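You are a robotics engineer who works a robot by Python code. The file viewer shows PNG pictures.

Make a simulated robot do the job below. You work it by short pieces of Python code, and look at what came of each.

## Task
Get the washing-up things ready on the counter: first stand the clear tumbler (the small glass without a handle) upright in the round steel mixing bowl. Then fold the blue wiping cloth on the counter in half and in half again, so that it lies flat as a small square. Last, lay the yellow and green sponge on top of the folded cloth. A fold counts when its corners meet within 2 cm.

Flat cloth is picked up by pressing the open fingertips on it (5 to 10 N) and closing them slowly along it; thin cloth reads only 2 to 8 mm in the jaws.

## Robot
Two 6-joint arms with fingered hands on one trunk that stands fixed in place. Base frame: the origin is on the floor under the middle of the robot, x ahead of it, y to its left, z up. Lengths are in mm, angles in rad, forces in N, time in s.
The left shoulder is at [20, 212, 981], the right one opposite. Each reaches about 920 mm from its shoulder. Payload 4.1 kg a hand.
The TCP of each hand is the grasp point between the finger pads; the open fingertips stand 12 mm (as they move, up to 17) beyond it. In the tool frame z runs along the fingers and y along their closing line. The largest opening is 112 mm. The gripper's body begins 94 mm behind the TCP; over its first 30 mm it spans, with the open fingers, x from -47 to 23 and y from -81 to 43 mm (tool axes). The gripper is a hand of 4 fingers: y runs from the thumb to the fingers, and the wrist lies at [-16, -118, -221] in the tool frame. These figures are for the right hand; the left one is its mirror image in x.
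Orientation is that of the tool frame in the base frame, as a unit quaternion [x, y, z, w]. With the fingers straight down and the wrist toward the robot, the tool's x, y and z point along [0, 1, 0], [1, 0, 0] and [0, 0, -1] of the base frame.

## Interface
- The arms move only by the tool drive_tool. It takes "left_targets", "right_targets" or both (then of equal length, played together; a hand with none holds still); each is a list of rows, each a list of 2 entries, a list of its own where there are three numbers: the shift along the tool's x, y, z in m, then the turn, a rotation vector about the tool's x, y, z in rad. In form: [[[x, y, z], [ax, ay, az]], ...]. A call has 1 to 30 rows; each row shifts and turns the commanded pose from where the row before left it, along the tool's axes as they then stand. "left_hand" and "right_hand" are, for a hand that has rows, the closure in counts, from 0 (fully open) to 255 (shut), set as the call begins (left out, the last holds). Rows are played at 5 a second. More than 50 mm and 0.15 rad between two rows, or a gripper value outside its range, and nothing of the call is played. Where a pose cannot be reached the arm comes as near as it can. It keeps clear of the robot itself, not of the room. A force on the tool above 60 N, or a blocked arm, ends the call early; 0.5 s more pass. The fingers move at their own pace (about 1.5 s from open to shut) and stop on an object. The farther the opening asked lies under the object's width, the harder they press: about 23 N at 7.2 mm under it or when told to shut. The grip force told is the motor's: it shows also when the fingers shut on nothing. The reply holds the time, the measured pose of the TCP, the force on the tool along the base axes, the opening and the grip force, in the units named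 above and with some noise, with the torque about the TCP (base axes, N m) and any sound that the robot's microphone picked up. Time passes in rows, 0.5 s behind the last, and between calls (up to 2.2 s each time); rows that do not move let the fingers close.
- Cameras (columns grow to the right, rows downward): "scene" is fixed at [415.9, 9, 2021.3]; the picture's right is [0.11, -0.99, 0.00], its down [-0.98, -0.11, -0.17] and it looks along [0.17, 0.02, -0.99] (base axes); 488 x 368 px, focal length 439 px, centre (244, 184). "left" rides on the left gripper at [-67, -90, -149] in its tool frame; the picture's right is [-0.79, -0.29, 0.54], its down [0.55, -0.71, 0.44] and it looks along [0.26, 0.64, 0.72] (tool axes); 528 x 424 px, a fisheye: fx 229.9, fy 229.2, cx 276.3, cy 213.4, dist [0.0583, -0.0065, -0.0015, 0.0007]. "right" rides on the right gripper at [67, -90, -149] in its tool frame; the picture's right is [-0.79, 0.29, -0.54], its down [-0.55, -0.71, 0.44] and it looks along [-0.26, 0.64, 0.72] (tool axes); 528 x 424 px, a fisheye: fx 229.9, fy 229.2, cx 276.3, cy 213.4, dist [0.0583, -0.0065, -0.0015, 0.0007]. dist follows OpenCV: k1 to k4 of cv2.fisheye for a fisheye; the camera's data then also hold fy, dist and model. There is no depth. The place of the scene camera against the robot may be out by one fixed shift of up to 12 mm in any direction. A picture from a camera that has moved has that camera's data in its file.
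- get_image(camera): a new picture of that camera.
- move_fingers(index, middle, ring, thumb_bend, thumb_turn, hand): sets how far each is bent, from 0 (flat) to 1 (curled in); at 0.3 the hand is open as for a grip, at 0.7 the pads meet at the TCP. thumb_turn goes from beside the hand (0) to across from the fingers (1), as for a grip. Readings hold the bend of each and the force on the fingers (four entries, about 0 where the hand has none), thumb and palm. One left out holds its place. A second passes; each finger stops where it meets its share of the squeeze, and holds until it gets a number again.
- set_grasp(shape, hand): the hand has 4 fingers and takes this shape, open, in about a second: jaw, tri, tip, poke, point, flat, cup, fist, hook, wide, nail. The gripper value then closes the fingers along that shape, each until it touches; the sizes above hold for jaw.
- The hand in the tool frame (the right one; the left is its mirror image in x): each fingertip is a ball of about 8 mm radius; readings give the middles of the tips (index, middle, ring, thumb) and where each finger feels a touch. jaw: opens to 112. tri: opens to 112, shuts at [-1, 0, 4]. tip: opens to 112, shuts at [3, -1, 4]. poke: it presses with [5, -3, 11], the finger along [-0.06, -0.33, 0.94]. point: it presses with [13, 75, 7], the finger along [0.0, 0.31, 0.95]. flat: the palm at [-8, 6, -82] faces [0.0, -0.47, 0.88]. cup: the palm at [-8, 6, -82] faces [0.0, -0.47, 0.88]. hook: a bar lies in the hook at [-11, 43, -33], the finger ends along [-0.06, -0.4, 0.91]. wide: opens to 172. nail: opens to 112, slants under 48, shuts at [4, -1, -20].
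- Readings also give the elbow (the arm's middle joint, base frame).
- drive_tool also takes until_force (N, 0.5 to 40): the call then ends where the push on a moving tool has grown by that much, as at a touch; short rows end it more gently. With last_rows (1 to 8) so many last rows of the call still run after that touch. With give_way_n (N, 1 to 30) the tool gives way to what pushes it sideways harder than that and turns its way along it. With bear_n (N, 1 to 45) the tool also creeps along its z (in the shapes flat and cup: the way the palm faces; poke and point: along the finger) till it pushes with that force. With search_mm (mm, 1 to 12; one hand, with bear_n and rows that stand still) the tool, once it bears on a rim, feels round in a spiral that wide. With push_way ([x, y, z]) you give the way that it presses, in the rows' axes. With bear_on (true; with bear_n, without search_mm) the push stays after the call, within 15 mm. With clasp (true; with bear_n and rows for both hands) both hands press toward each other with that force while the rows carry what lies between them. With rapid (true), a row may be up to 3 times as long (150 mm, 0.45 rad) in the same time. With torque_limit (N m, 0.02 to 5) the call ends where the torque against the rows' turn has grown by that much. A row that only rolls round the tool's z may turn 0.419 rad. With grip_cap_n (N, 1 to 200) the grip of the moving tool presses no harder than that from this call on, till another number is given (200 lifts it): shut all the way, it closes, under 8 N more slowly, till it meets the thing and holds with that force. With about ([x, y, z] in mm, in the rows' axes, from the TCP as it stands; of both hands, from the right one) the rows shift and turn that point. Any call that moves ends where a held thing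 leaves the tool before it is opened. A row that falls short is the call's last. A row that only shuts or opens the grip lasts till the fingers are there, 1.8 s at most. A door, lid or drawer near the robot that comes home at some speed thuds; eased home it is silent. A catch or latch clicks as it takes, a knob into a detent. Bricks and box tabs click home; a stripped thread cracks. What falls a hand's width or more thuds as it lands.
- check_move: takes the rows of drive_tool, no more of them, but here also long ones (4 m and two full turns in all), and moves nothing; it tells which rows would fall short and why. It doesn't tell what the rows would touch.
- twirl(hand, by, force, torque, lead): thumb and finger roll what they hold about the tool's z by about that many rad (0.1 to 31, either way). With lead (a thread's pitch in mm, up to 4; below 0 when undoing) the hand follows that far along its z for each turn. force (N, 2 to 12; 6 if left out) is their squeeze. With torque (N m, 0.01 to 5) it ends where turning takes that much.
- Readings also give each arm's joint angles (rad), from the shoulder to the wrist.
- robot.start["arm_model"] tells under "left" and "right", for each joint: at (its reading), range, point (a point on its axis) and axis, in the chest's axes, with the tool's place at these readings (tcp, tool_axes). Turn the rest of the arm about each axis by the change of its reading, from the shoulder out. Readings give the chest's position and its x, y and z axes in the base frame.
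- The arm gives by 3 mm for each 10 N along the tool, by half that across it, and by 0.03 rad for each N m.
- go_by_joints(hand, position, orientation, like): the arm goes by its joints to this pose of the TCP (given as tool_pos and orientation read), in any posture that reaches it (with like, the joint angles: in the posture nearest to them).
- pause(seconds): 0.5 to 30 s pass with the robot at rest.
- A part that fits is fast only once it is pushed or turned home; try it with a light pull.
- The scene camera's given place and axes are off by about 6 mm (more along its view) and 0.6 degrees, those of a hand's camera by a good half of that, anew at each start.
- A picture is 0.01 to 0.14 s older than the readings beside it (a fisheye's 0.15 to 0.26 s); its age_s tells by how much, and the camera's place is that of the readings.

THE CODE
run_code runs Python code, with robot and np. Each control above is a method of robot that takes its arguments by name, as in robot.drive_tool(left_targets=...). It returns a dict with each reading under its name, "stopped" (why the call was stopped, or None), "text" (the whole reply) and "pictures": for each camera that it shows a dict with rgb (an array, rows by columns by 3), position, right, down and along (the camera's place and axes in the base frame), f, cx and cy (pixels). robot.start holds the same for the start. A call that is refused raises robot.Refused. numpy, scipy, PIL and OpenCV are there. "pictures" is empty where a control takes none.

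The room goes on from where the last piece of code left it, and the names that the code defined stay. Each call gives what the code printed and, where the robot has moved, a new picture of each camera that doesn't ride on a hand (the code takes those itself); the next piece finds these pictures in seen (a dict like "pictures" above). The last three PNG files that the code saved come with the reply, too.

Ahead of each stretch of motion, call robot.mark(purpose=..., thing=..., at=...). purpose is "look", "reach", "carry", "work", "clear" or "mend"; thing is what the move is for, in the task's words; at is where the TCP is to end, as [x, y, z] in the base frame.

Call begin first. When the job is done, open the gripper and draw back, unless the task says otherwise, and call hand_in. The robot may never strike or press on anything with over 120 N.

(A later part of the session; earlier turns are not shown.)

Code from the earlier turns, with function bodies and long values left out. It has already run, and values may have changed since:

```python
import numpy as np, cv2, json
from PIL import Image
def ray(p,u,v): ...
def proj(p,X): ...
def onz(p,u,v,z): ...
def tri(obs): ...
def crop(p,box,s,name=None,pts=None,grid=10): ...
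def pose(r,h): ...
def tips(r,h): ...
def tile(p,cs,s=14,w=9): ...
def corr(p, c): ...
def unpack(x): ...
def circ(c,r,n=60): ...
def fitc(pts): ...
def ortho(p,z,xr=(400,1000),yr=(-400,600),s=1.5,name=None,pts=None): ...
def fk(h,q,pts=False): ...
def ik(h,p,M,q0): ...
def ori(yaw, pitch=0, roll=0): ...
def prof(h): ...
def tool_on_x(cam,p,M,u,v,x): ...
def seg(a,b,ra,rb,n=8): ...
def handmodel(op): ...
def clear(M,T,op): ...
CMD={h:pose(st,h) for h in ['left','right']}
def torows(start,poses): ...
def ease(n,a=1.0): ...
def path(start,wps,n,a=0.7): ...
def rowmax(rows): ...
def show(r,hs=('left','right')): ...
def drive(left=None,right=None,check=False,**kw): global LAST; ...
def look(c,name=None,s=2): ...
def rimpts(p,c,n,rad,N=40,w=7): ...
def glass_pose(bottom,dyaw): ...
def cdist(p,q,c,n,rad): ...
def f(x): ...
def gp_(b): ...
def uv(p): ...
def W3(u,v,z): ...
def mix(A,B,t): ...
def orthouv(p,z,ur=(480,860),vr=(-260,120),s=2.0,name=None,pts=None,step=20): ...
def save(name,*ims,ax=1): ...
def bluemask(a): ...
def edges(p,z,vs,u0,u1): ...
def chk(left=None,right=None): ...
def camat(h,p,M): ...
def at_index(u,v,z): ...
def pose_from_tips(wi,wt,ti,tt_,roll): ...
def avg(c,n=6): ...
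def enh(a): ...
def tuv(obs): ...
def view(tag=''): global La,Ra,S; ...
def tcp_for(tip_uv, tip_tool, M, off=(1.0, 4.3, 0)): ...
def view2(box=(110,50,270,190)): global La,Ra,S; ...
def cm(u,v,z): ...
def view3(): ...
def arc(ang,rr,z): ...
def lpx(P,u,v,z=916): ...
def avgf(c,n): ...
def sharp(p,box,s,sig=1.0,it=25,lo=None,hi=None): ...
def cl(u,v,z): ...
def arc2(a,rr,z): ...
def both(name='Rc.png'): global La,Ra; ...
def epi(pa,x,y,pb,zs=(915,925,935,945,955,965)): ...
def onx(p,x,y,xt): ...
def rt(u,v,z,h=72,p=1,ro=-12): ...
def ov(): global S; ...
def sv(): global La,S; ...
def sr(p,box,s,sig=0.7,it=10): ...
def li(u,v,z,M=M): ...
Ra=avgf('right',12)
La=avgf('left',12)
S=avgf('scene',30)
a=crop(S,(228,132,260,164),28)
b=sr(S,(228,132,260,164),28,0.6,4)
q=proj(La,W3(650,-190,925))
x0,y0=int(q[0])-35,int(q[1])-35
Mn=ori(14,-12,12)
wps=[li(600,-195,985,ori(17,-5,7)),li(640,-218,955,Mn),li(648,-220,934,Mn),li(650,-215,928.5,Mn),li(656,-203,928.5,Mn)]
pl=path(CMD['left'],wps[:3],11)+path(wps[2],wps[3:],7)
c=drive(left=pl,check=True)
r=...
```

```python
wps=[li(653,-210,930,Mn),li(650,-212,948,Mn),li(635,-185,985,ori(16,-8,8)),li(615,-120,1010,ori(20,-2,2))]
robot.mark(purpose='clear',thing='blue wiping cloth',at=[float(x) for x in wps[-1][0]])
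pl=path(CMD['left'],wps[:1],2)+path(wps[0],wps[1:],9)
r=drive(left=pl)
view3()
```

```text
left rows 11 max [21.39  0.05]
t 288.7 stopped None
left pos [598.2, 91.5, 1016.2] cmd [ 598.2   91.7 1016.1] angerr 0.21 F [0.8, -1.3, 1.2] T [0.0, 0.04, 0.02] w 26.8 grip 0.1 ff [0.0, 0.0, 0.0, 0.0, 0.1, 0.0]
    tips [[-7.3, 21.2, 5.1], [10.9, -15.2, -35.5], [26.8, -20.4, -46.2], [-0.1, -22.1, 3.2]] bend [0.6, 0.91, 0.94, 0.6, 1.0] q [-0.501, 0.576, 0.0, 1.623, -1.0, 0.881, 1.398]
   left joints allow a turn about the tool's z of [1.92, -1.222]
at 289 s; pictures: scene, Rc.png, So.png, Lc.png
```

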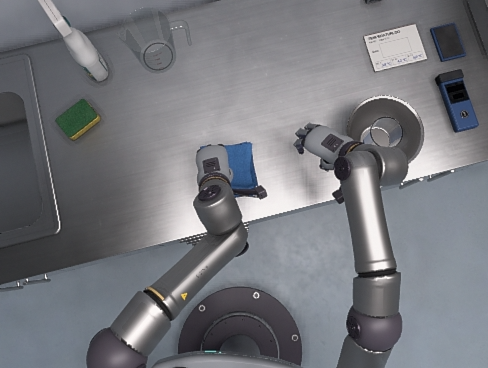

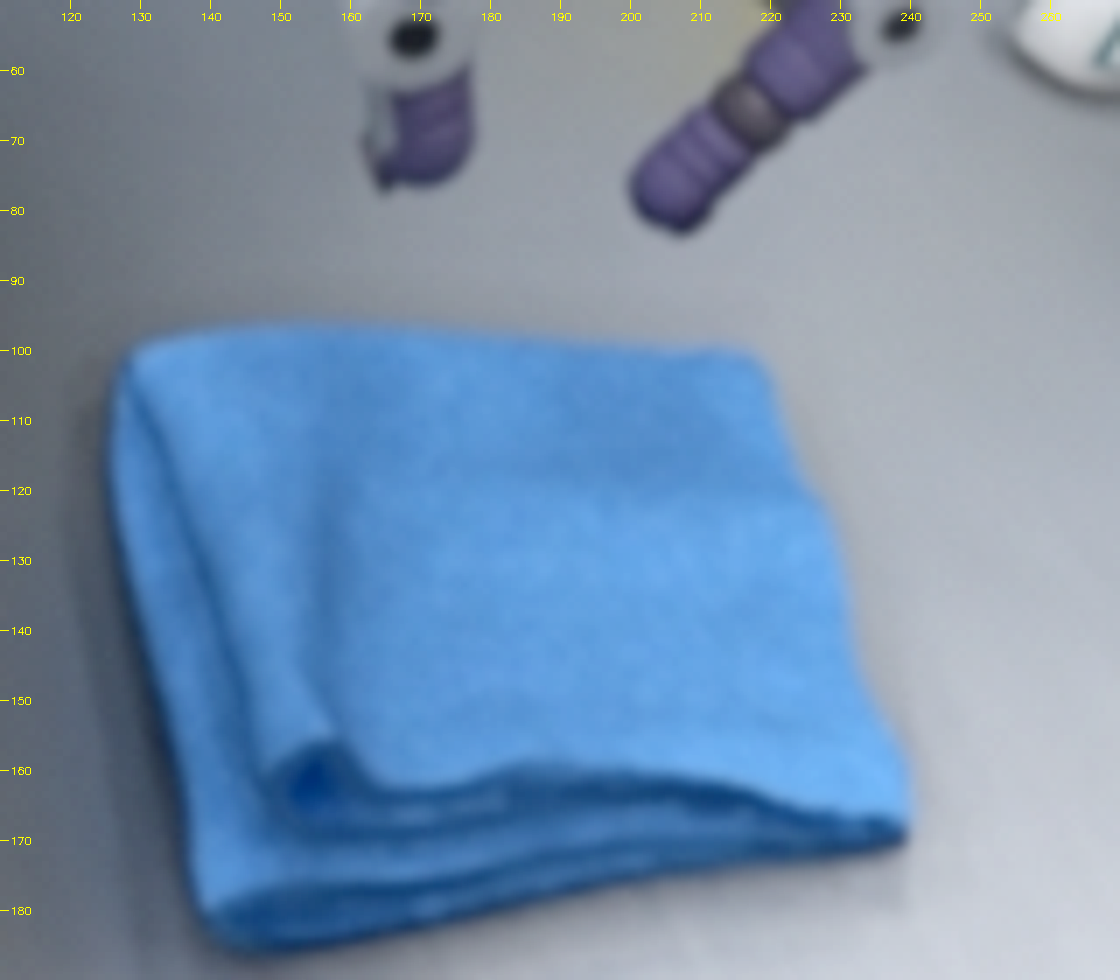

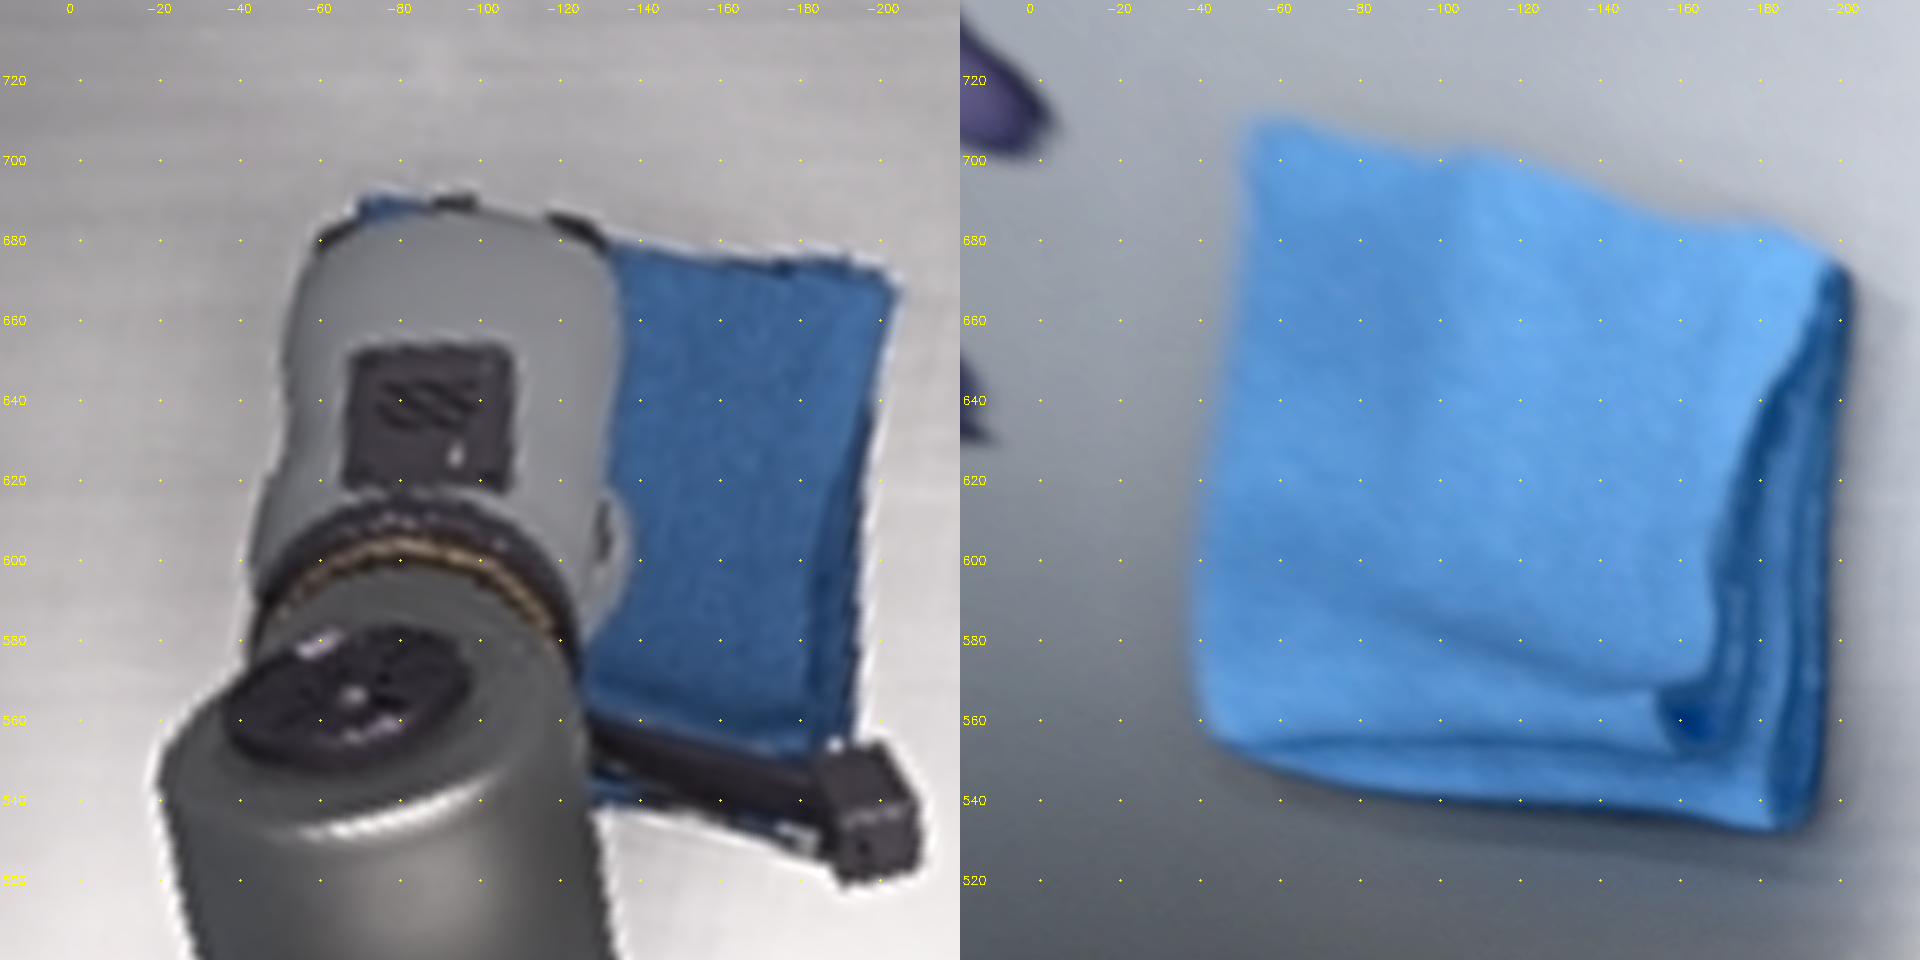

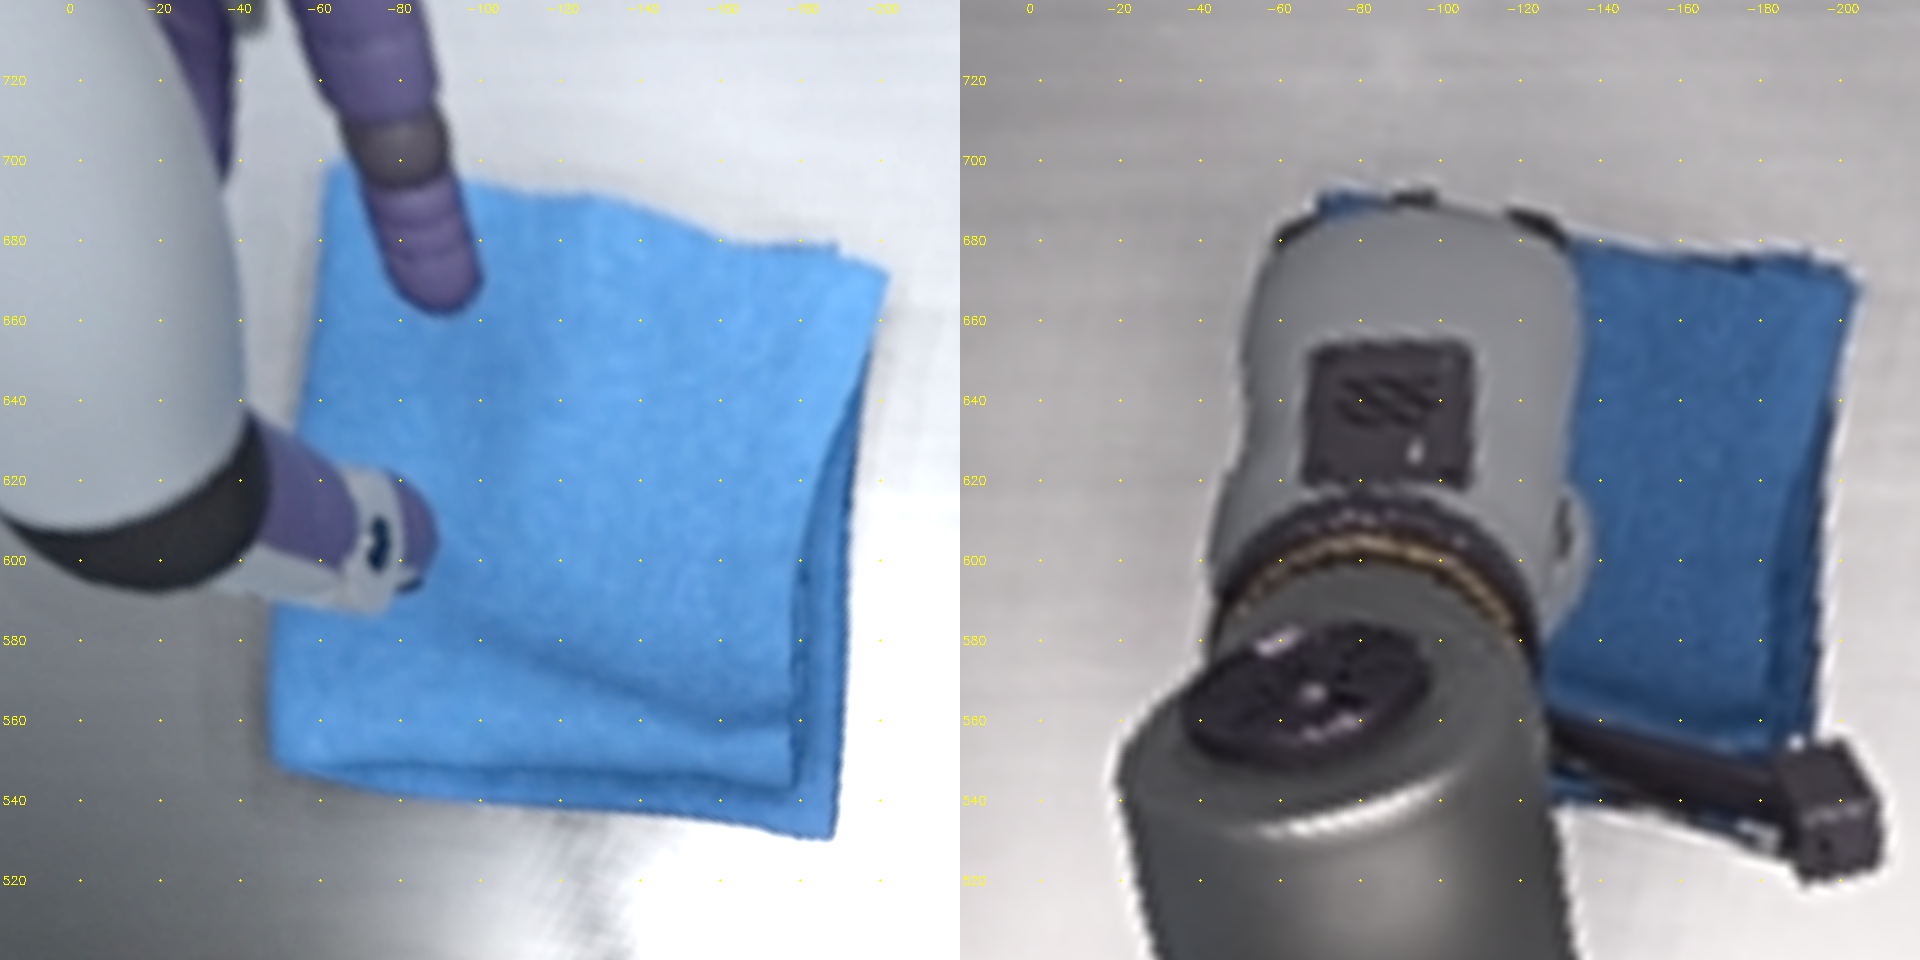

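```python
Lpre=avgf('left',10); Spre=avgf('scene',16); Rpre=avgf('right',6)
def ortho_base(p,z,xr,yr,s,step=20):
    xs=np.arange(xr[1],xr[0],-1/s); ys=np.arange(yr[1],yr[0],-1/s); A,B=np.meshgrid(xs,ys,indexing='ij')
    q=proj(p,np.dstack([A,B,np.full_like(A,z)])).astype(np.float32)-0.5
    a=cv2.remap(p['rgb'],q[...,0],q[...,1],cv2.INTER_CUBIC)
    for x in range((xr[0]//step+1)*step,xr[1],step):
        for y in range((yr[0]//step+1)*step,yr[1],step): cv2.circle(a,(int((yr[1]-y)*s),int((xr[1]-x)*s)),1,(255,0,0),-1)
        cv2.putText(a,str(x),(2,int((xr[1]-x)*s)+4),0,0.4,(255,0,0),1)
    for y in range((yr[0]//step+1)*step,yr[1],step): cv2.putText(a,str(y),(int((yr[1]-y)*s)-12,12),0,0.38,(255,0,0),1)
    return a
Image.fromarray(ortho_base(Spre,942,(580,900),(340,660),3)).save('So.png')
Image.fromarray(enh(Lpre['rgb'])).resize((1056,848),Image.LANCZOS).save('Lc.png')
for pit in (0,8,15):
    Mg=ori(46,pit,0)
    ps=path(CMD['left'],[(np.array([690,440,1010.]),Mg),(np.array([714,491,935.]),Mg)],25)
    print(pit,robot.check_move(left_targets=torows(CMD['left'],ps))['text'][:250])
```

```text
0 every row is in reach
left fingertips at the last pose, as now bent (base frame): [[734.0, 500.0, 931.0], [695.0, 486.0, 971.0], [680.0, 494.0, 982.0], [698.0, 474.0, 933.0]]
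8 every row is in reach
left fingertips at the last pose, as now bent (base frame): [[734.0, 500.0, 933.0], [691.0, 483.0, 968.0], [675.0, 489.0, 978.0], [699.0, 475.0, 929.0]]
15 every row is in reach
left fingertips at the last pose, as now bent (base frame): [[735.0, 500.0, 936.0], [689.0, 480.0, 965.0], [672.0, 486.0, 975.0], [700.0, 475.0, 927.0]]
at 289 s; pictures: scene, So.png, Lc.png
```

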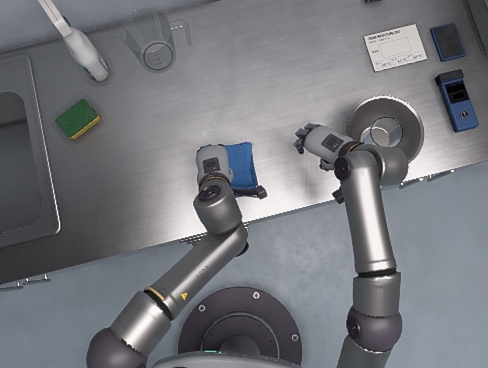

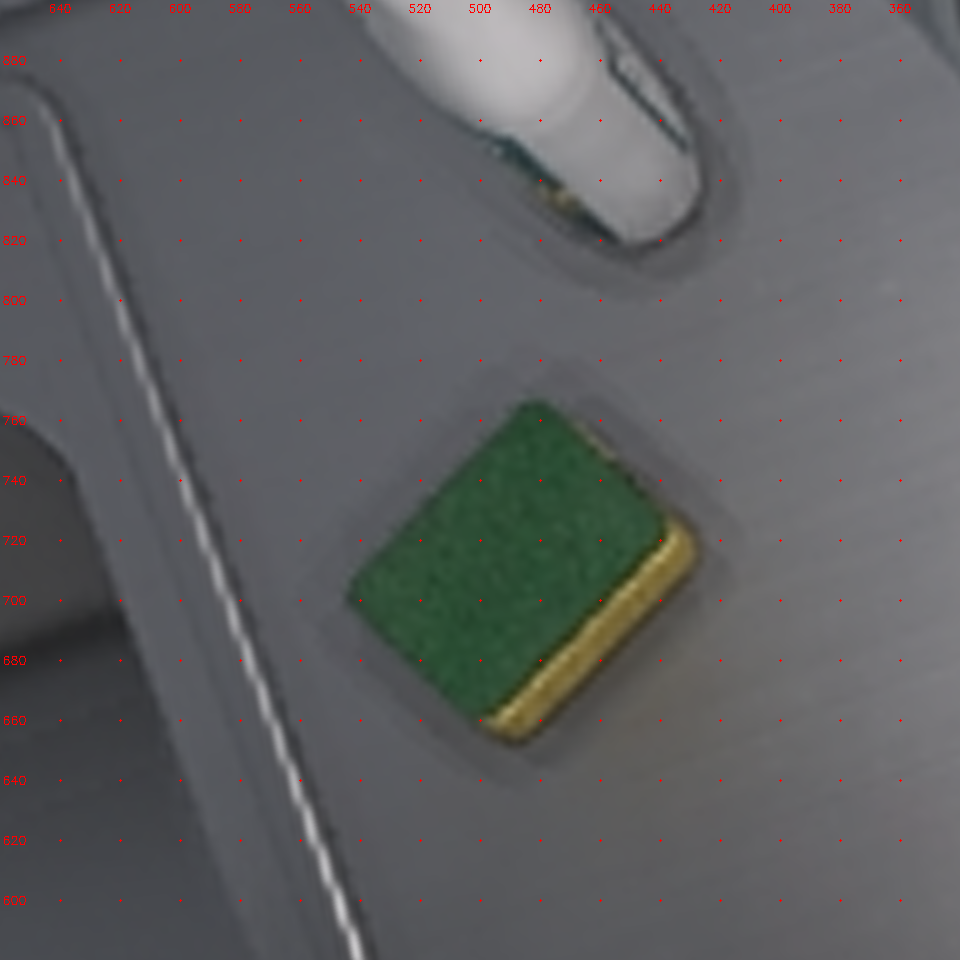

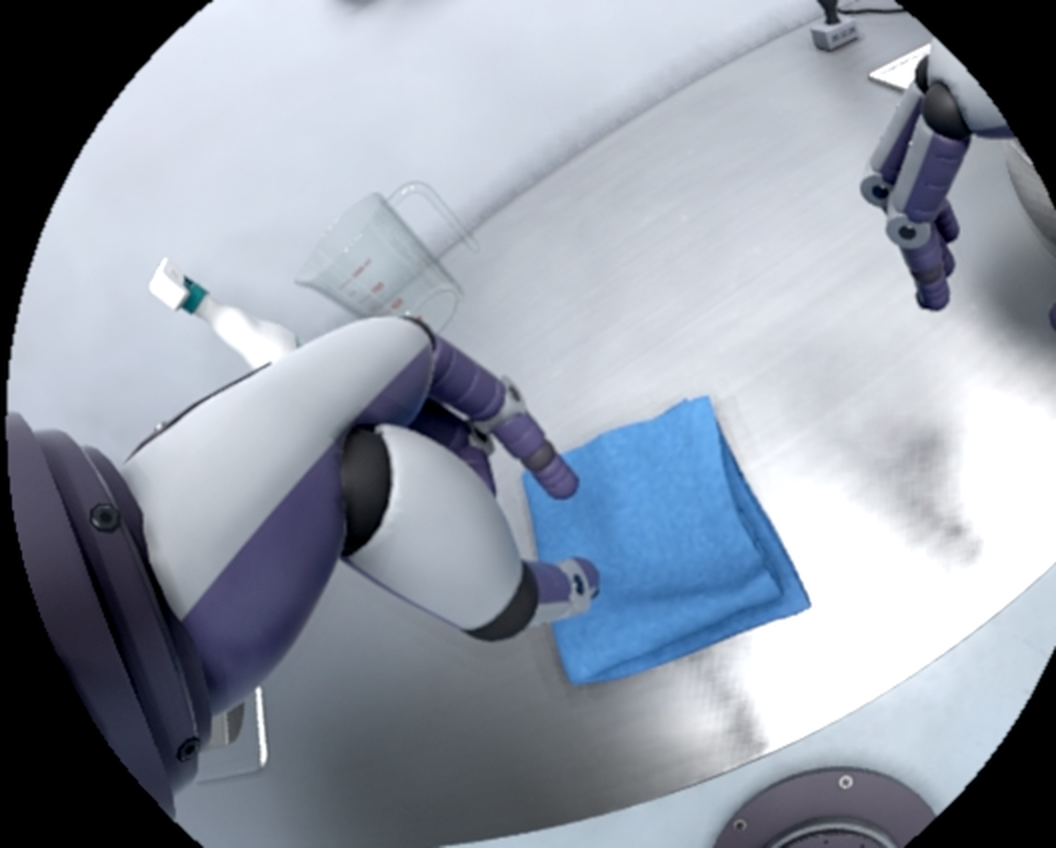

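```python
Mg=ori(46,0,0)
ctr=np.array([713.5,490.5,0]); xg=Mg[:,0]
pg=ctr-4*xg
robot.mark(purpose='reach',thing='yellow and green sponge',at=[float(pg[0]),float(pg[1]),934.0])
r=robot.set_grasp(shape='jaw',hand='left')
pl=path(CMD['left'],[(np.array([650,290,1030.]),ori(34,0,0)),(np.array([700,465,1008.]),ori(45,0,0)),(pg+[0,0,980],Mg)],16)
c=drive(left=pl,check=True)
r=drive(left=pl,left_hand=30)
La=avgf('left',6); S=avgf('scene',12)
save('Lc.png',enh(ortho_base(La,942,(620,820),(390,590),4)),enh(ortho_base(La,912,(620,820),(390,590),4)))
Image.fromarray(enh(orthouv(S,920,(510,710),(-230,-30),5,step=10))).save('So.png')
```

```text
left rows 16 max [38.99  0.04]
left hand would fall short: row 16 (row 16: the arm is stretched; short by 13.0 mm and 0.0 rad; no clear posture reaches the last pose from here; it does with the tool turned by [0.192, -0.175, 0.0] rad about the base axes)
left fingertips at the last pose, as now bent (base frame): [[768.0, 523.0, 976.0], [752.0, 540.0, 976.0], [735.0, 555.0, 980.0], [672.0, 441.0, 979.0]]
left rows 16 max [38.99  0.04]
t 293.5 stopped None
left pos [709.8, 480.1, 989.0] cmd [716.4 487.7 980. ] angerr 0.57 F [-0.1, -0.1, 0.0] T [-0.01, 0.01, -0.01] w 97.7 grip 0.1 ff [0.1, 0.0, 0.0, 0.1, 0.1, 0.0]
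    tips [[-10.8, 56.8, 3.5], [10.9, 58.4, 4.3], [34.5, 57.6, -0.1], [0.0, -57.3, 3.5]] bend [0.35, 0.35, 0.34, 0.35, 0.98] q [0.099, 1.03, 0.0, 0.384, -0.754, 1.173, 0.709]
   left hand out of reach, approached as far as the arm can row 16 (row 16: the arm is stretched; short by 11.0 mm and 0.0 rad)
   left joints allow a turn about the tool's z of [0.349, 0.0]
at 294 s; pictures: scene, Lc.png, So.png
```

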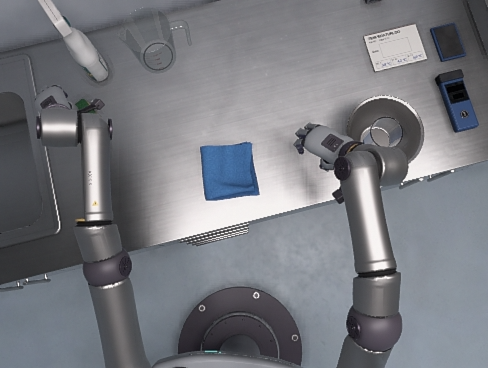

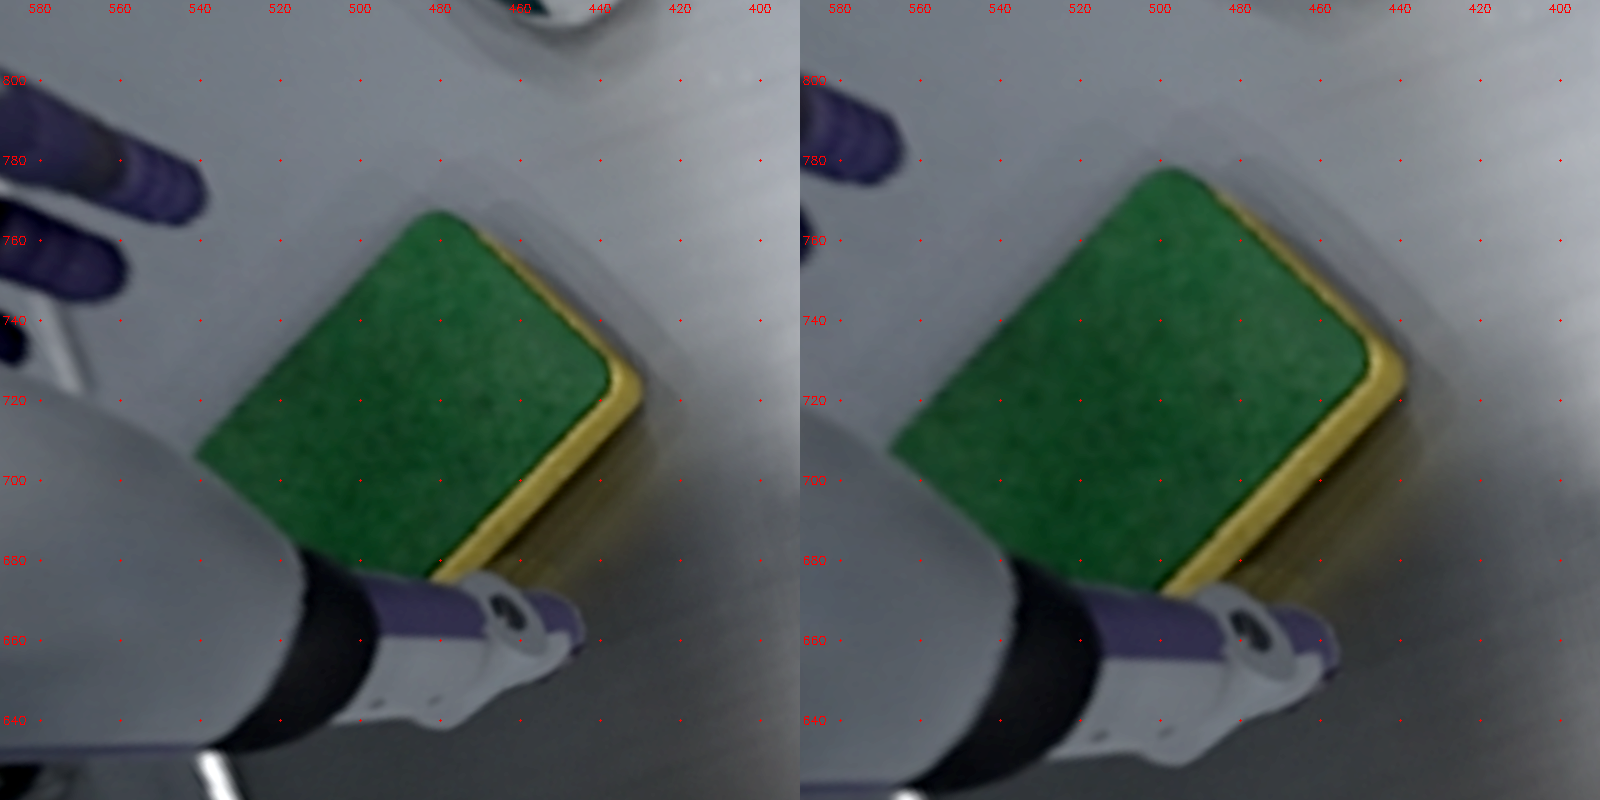

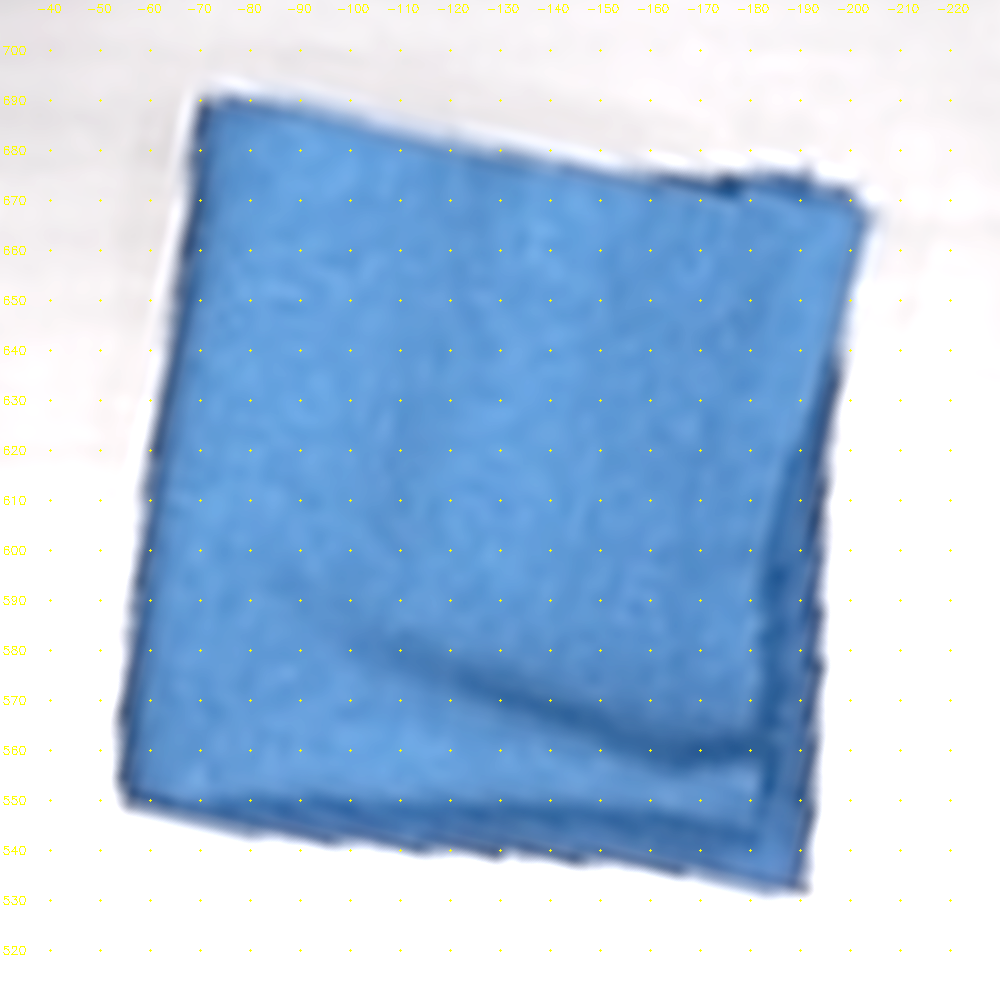

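```python
c=robot.check_move(left_targets=[[[0,0,0],[0,0,0]]]); print(c['text'])
for pit in (2,3,5):
    Mg=ori(45.5,pit,0)
    ps=path(CMD['left'],[(pg+[-3,-3,962],ori(45.5,pit+2,0)),(pg+[0,0,935.5],Mg)],7)
    print(pit,robot.check_move(left_targets=torows(CMD['left'],ps))['text'][:420])
```

```text
every row is in reach
left fingertips at the last pose, as now bent (base frame): [[758.0, 514.0, 984.0], [743.0, 530.0, 984.0], [727.0, 546.0, 988.0], [670.0, 440.0, 985.0]]
2 every row is in reach
left fingertips at the last pose, as now bent (base frame): [[759.0, 514.0, 941.0], [744.0, 530.0, 941.0], [727.0, 546.0, 945.0], [670.0, 440.0, 938.0]]
3 every row is in reach
left fingertips at the last pose, as now bent (base frame): [[759.0, 514.0, 942.0], [744.0, 530.0, 943.0], [727.0, 546.0, 947.0], [670.0, 440.0, 937.0]]
5 every row is in reach
left fingertips at the last pose, as now bent (base frame): [[759.0, 514.0, 945.0], [744.0, 530.0, 945.0], [727.0, 546.0, 949.0], [670.0, 440.0, 935.0]]
at 294 s; pictures: scene
```

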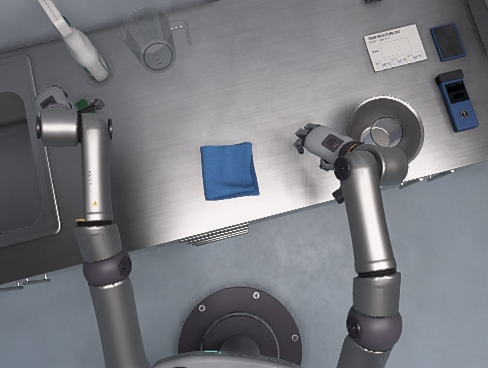

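```python
CMD['left']=(np.array([709.9,481.0,988.0]),ori(46,0,0))
for hd,pit in ((45.5,2),(45.5,4),(45.5,6),(45.5,8),(42,3)):
    Mg=ori(hd,pit,0)
    ps=path(CMD['left'],[(pg+[-2,-2,962],ori(hd,pit+1,0)),(pg+[0,0,935.5],Mg)],7)
    print(hd,pit,robot.check_move(left_targets=torows(CMD['left'],ps))['text'][:420])
```

```text
45.5 2 every row is in reach
left fingertips at the last pose, as now bent (base frame): [[765.0, 521.0, 934.0], [750.0, 537.0, 934.0], [734.0, 553.0, 938.0], [676.0, 447.0, 930.0]]
45.5 4 every row is in reach
left fingertips at the last pose, as now bent (base frame): [[765.0, 520.0, 936.0], [750.0, 537.0, 936.0], [734.0, 553.0, 940.0], [676.0, 447.0, 928.0]]
45.5 6 every row is in reach
left fingertips at the last pose, as now bent (base frame): [[765.0, 521.0, 938.0], [750.0, 537.0, 938.0], [734.0, 553.0, 942.0], [677.0, 447.0, 926.0]]
45.5 8 every row is in reach
left fingertips at the last pose, as now bent (base frame): [[765.0, 520.0, 939.0], [750.0, 537.0, 940.0], [734.0, 553.0, 944.0], [677.0, 447.0, 924.0]]
42 3 every row is in reach
left fingertips at the last pose, as now bent (base frame): [[767.0, 518.0, 935.0], [753.0, 535.0, 935.0], [738.0, 552.0, 939.0], [674.0, 449.0, 929.0]]
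at 294 s; pictures: scene
```

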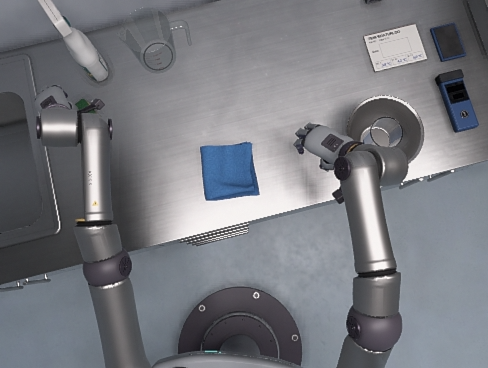

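```python
Mg=ori(45.5,3,0)
robot.mark(purpose='reach',thing='yellow and green sponge',at=[float(pg[0]),float(pg[1]),935.0])
pl=path(CMD['left'],[(pg+[-3,-3,963],ori(45.5,3,0)),(pg+[0,0,935],Mg)],7)
r=drive(left=pl); print(tips(r,'left'))
La=avgf('left',4)
save('Lc.png',enh(ortho_base(La,935,(620,820),(390,590),4)))
```

```text
left rows 7 max [10.68  0.02]
t 295.2 stopped None
left pos [717.4, 487.0, 935.6] cmd [716.4 487.7 935. ] angerr 0.44 F [0.0, 0.5, 0.1] T [0.02, 0.03, 0.02] w 97.7 grip 0.1 ff [0.0, 0.1, 0.1, 0.0, 0.0, 0.0]
    tips [[-10.8, 56.8, 3.5], [10.9, 58.4, 4.3], [34.5, 57.6, -0.1], [0.0, -57.3, 3.5]] bend [0.35, 0.35, 0.34, 0.35, 0.98] q [0.15, 0.89, 0.0, 0.916, -0.974, 0.84, 1.04]
   left joints allow a turn about the tool's z of [0.698, -0.349]
[[765.23 519.66 935.12]
 [751.03 536.15 934.36]
 [733.58 552.09 938.67]
 [677.13 446.61 929.08]]
at 295 s; pictures: scene, Lc.png
```

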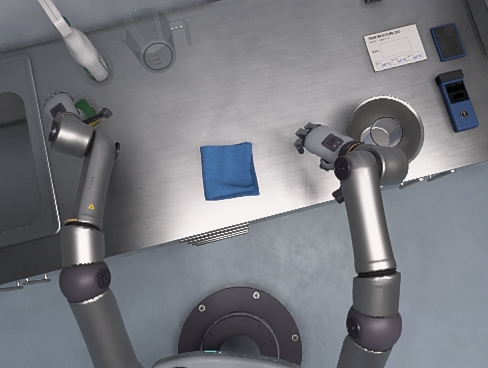

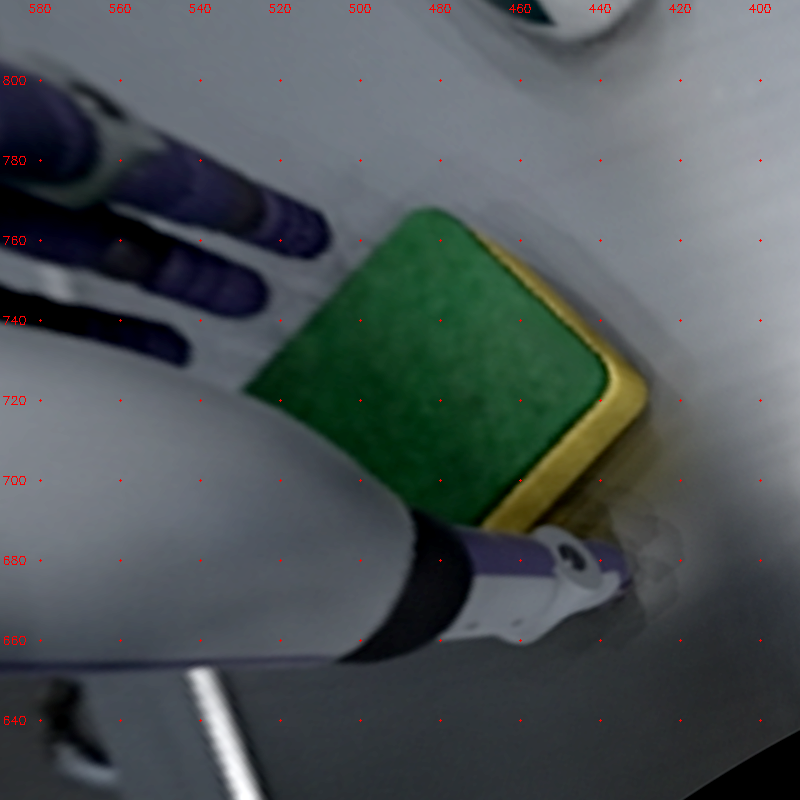

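```python
pl=path(CMD['left'],[(pg+[-0.5,0.5,932],Mg)],2); pl=pl+[pl[-1]]*3
r=drive(left=pl,left_hand=255,grip_cap_n=8); print(tips(r,'left'))
print([ (k,r[k]) for k in r if 'touch' in k])
La=avgf('left',4)
Image.fromarray(enh(crop(La,(170,140,400,370),4))).save('Lc.png')
```

```text
left rows 5 max [1.54 0.  ]
t 296.7 stopped None
left pos [716.4, 489.2, 931.9] cmd [715.9 488.2 932. ] angerr 0.44 F [0.2, -0.4, -0.2] T [-0.01, 0.03, 0.02] w 61.1 grip 0.1 ff [0.1, 0.1, 0.0, 0.0, 0.1, 0.0]
    tips [[-9.2, 34.5, 4.0], [11.2, 37.1, 3.8], [31.9, 38.0, -0.3], [0.6, -41.1, 2.5]] bend [0.5, 0.49, 0.49, 0.47, 1.0] q [0.155, 0.89, 0.0, 0.927, -0.981, 0.829, 1.049]
   left_mean force [0.05, -0.12, -0.02]
   right_mean force [-0.09, -0.05, 0.31]
   left joints allow a turn about the tool's z of [0.698, -0.349]
[[747.4  507.24 929.74]
 [734.78 523.48 930.04]
 [720.6  538.59 934.14]
 [687.09 460.65 927.23]]
[]
at 299 s; pictures: scene, Lc.png
```

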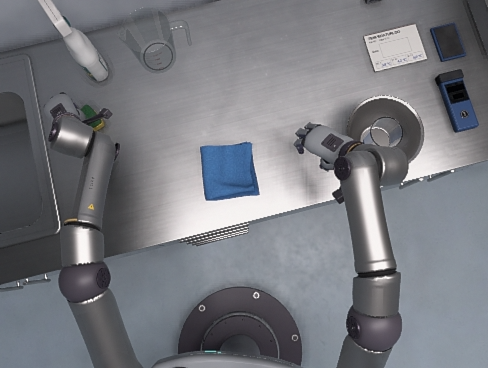

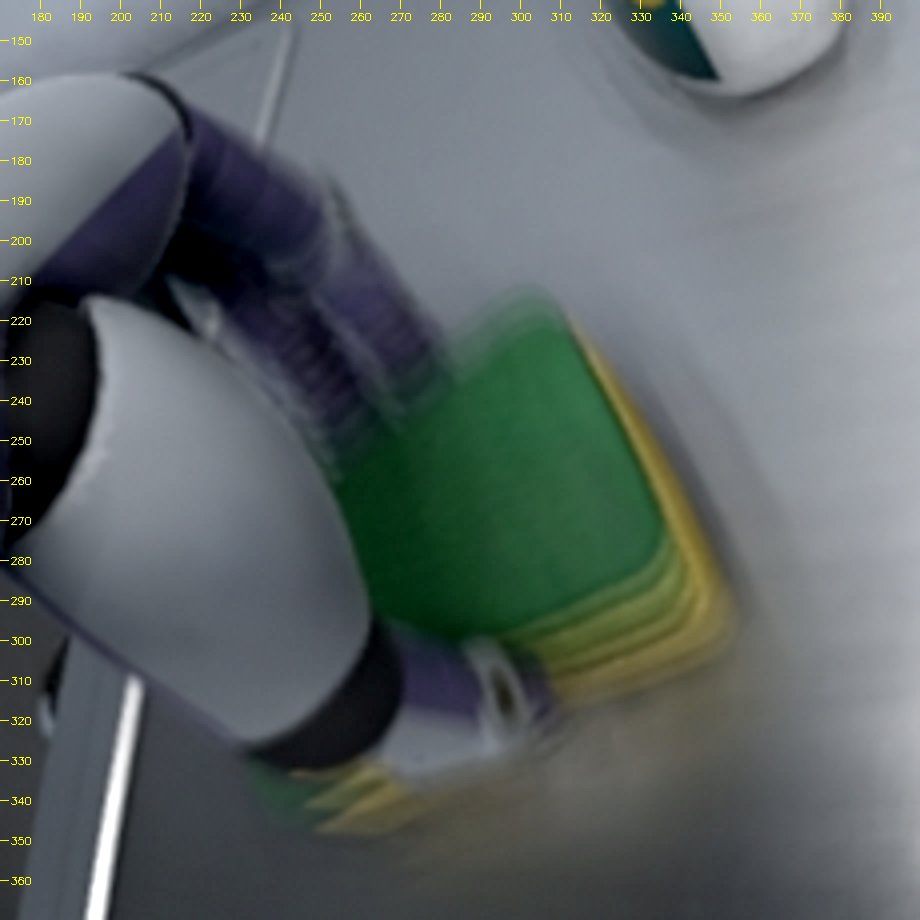

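```python
r=robot.pause(seconds=0.5); show(r,['left']); print(tips(r,'left'))
La=look('left')
Image.fromarray(enh(crop(La,(170,140,400,370),4))).save('Lc.png')
```

```text
t 299.6 stopped None
left pos [716.2, 489.1, 932.3] cmd [715.9 488.2 932. ] angerr 0.43 F [-0.8, 0.2, 1.3] T [-0.03, 0.04, -0.02] w 24.2 grip 8.3 ff [0.0, 0.1, 0.0, 0.0, 0.0, 0.0]
    tips [[-6.9, 10.5, 4.2], [10.9, 5.2, 5.2], [28.7, 5.5, 1.4], [-1.6, -41.8, 2.9]] bend [0.68, 0.71, 0.7, 0.55, 0.99] q [0.154, 0.89, 0.0, 0.925, -0.979, 0.831, 1.045]
   left_mean force [-0.13, 0.33, 1.04]
   right_mean force [0.1, 0.01, 0.21]
[[728.65 491.81 928.67]
 [712.34 500.67 927.39]
 [699.81 513.31 931.22]
 [687.97 458.53 927.15]]
at 300 s; pictures: scene, Lc.png
```

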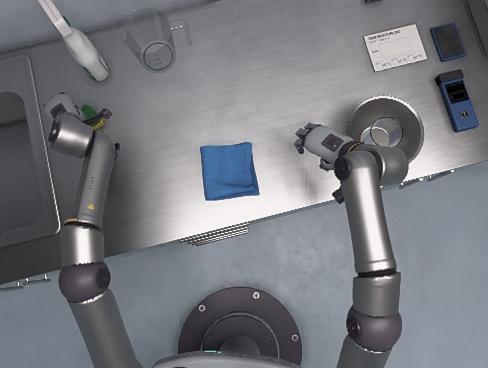

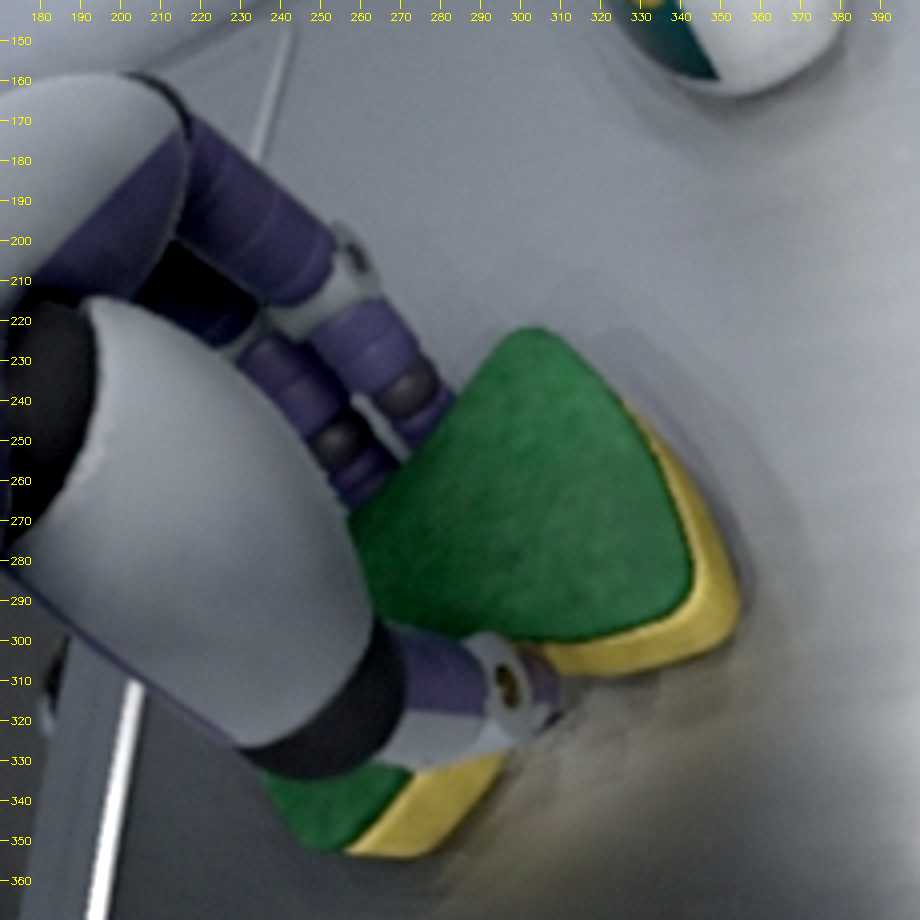

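```python
robot.mark(purpose='carry',thing='yellow and green sponge',at=[float(x) for x in W3(612,-128,958)])
r=drive(left=[CMD['left']]*3,left_hand=136); print(tips(r,'left'))
La=look('left'); La=look('left')
Image.fromarray(enh(crop(La,(170,140,400,370),4))).save('Lc.png')
c=robot.check_move(left_targets=[[[0,0,0],[0,0,0]]]); print(c['text'])
```

```text
left rows 3 max [0. 0.]
t 301.5 stopped None
left pos [716.4, 489.3, 932.0] cmd [715.9 488.2 932. ] angerr 0.44 F [-0.4, -0.1, 0.8] T [0.0, 0.02, -0.03] w 50.7 grip 3.7 ff [0.1, 0.0, 0.0, 0.0, 0.1, 0.1]
    tips [[-9.1, 35.5, 5.1], [11.2, 38.1, 4.5], [31.0, 34.6, 0.7], [-1.1, -27.6, 3.0]] bend [0.5, 0.49, 0.51, 0.54, 1.0] q [0.154, 0.89, 0.0, 0.927, -0.981, 0.829, 1.049]
   left_mean force [0.0, -0.07, 1.01]
   right_mean force [0.16, -0.07, 0.12]
   left joints allow a turn about the tool's z of [0.698, -0.349]
[[748.07 508.16 928.8 ]
 [735.51 524.31 929.49]
 [718.88 535.68 933.06]
 [697.83 469.11 927.55]]
every row is in reach
left fingertips at the last pose, as now bent (base frame): [[748.0, 507.0, 929.0], [735.0, 522.0, 930.0], [719.0, 535.0, 933.0], [698.0, 468.0, 927.0]]
at 301 s; pictures: scene, Lc.png
```

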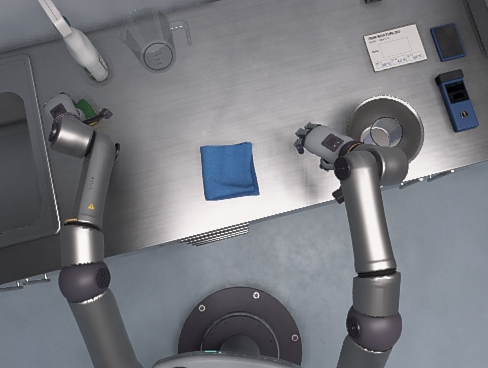

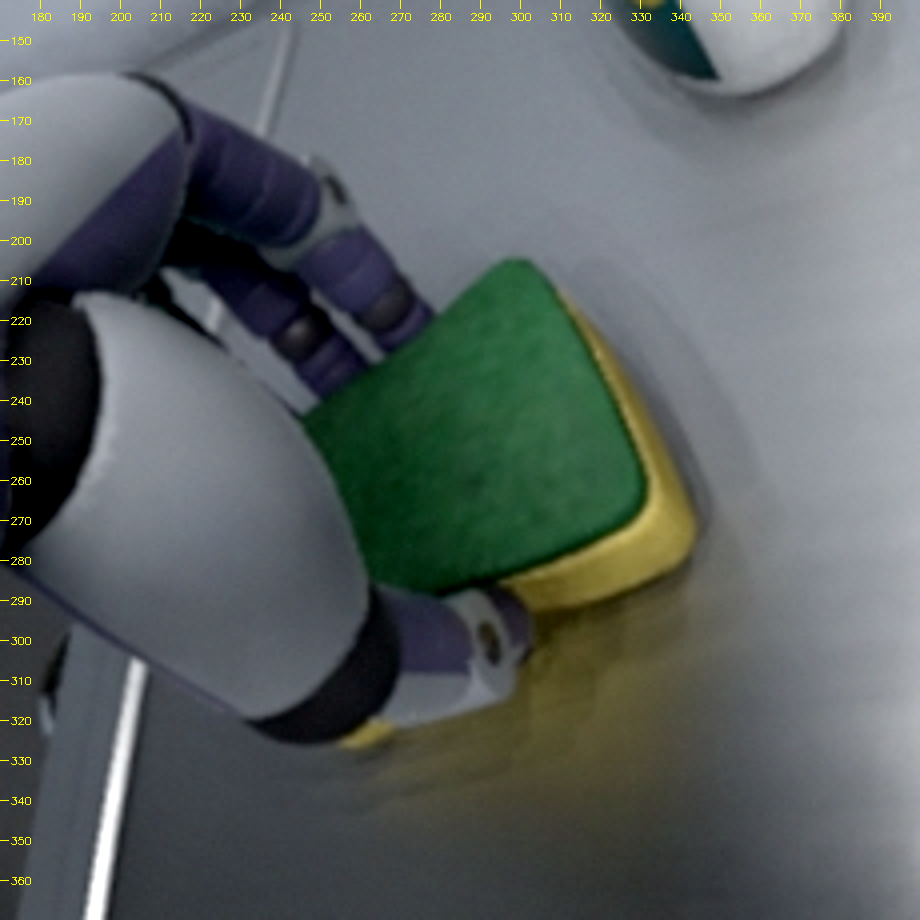

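```python
Mp=ori(12,3,0)
pp=W3(611,-129,0)-4*Mp[:,0]-3*Mp[:,1]; pp[2]=0
robot.mark(purpose='carry',thing='yellow and green sponge',at=[float(pp[0]),float(pp[1]),955.0])
pl=path(CMD['left'],[(np.array([708,478,962.]),ori(45,4,0)),(np.array([680,410,1000.]),ori(40,4,0)),(np.array([635,200,1012.]),ori(22,3,0)),(pp+[1,8,997],ori(13,3,0)),(pp+[0,0,972],Mp)],22)
c=drive(left=pl,check=True)
if 'every row' in c['text']:
    r=drive(left=pl); print(uv(tips(r,'left')))
    view3()
```

```text
left rows 22 max [30.49  0.04]
every row is in reach
left fingertips at the last pose, as now bent (base frame): [[651.0, 76.0, 968.0], [649.0, 96.0, 970.0], [643.0, 115.0, 972.0], [588.0, 71.0, 967.0]]
left rows 22 max [30.49  0.04]
t 306.4 stopped None
left pos [613.4, 75.8, 970.6] cmd [617.1  76.7 972. ] angerr 0.56 F [1.0, -0.1, -0.8] T [-0.01, -0.01, 0.02] w 52.9 grip 1.1 ff [0.0, 0.0, 0.0, 0.0, 0.0, 0.1]
    tips [[-8.5, 36.4, 6.0], [11.2, 38.1, 4.5], [30.8, 33.1, 1.2], [-1.2, -32.7, 4.4]] bend [0.49, 0.49, 0.52, 0.54, 1.0] q [-0.452, 0.616, 0.0, 1.775, -1.309, 0.696, 1.566]
   left joints allow a turn about the tool's z of [0.524, -1.396]
[[ 638.89 -145.74  966.57]
 [ 643.22 -126.46  968.17]
 [ 640.81 -106.33  971.2 ]
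 [ 571.48 -128.95  964.44]]
at 306 s; pictures: scene, Rc.png, So.png, Lc.png
```

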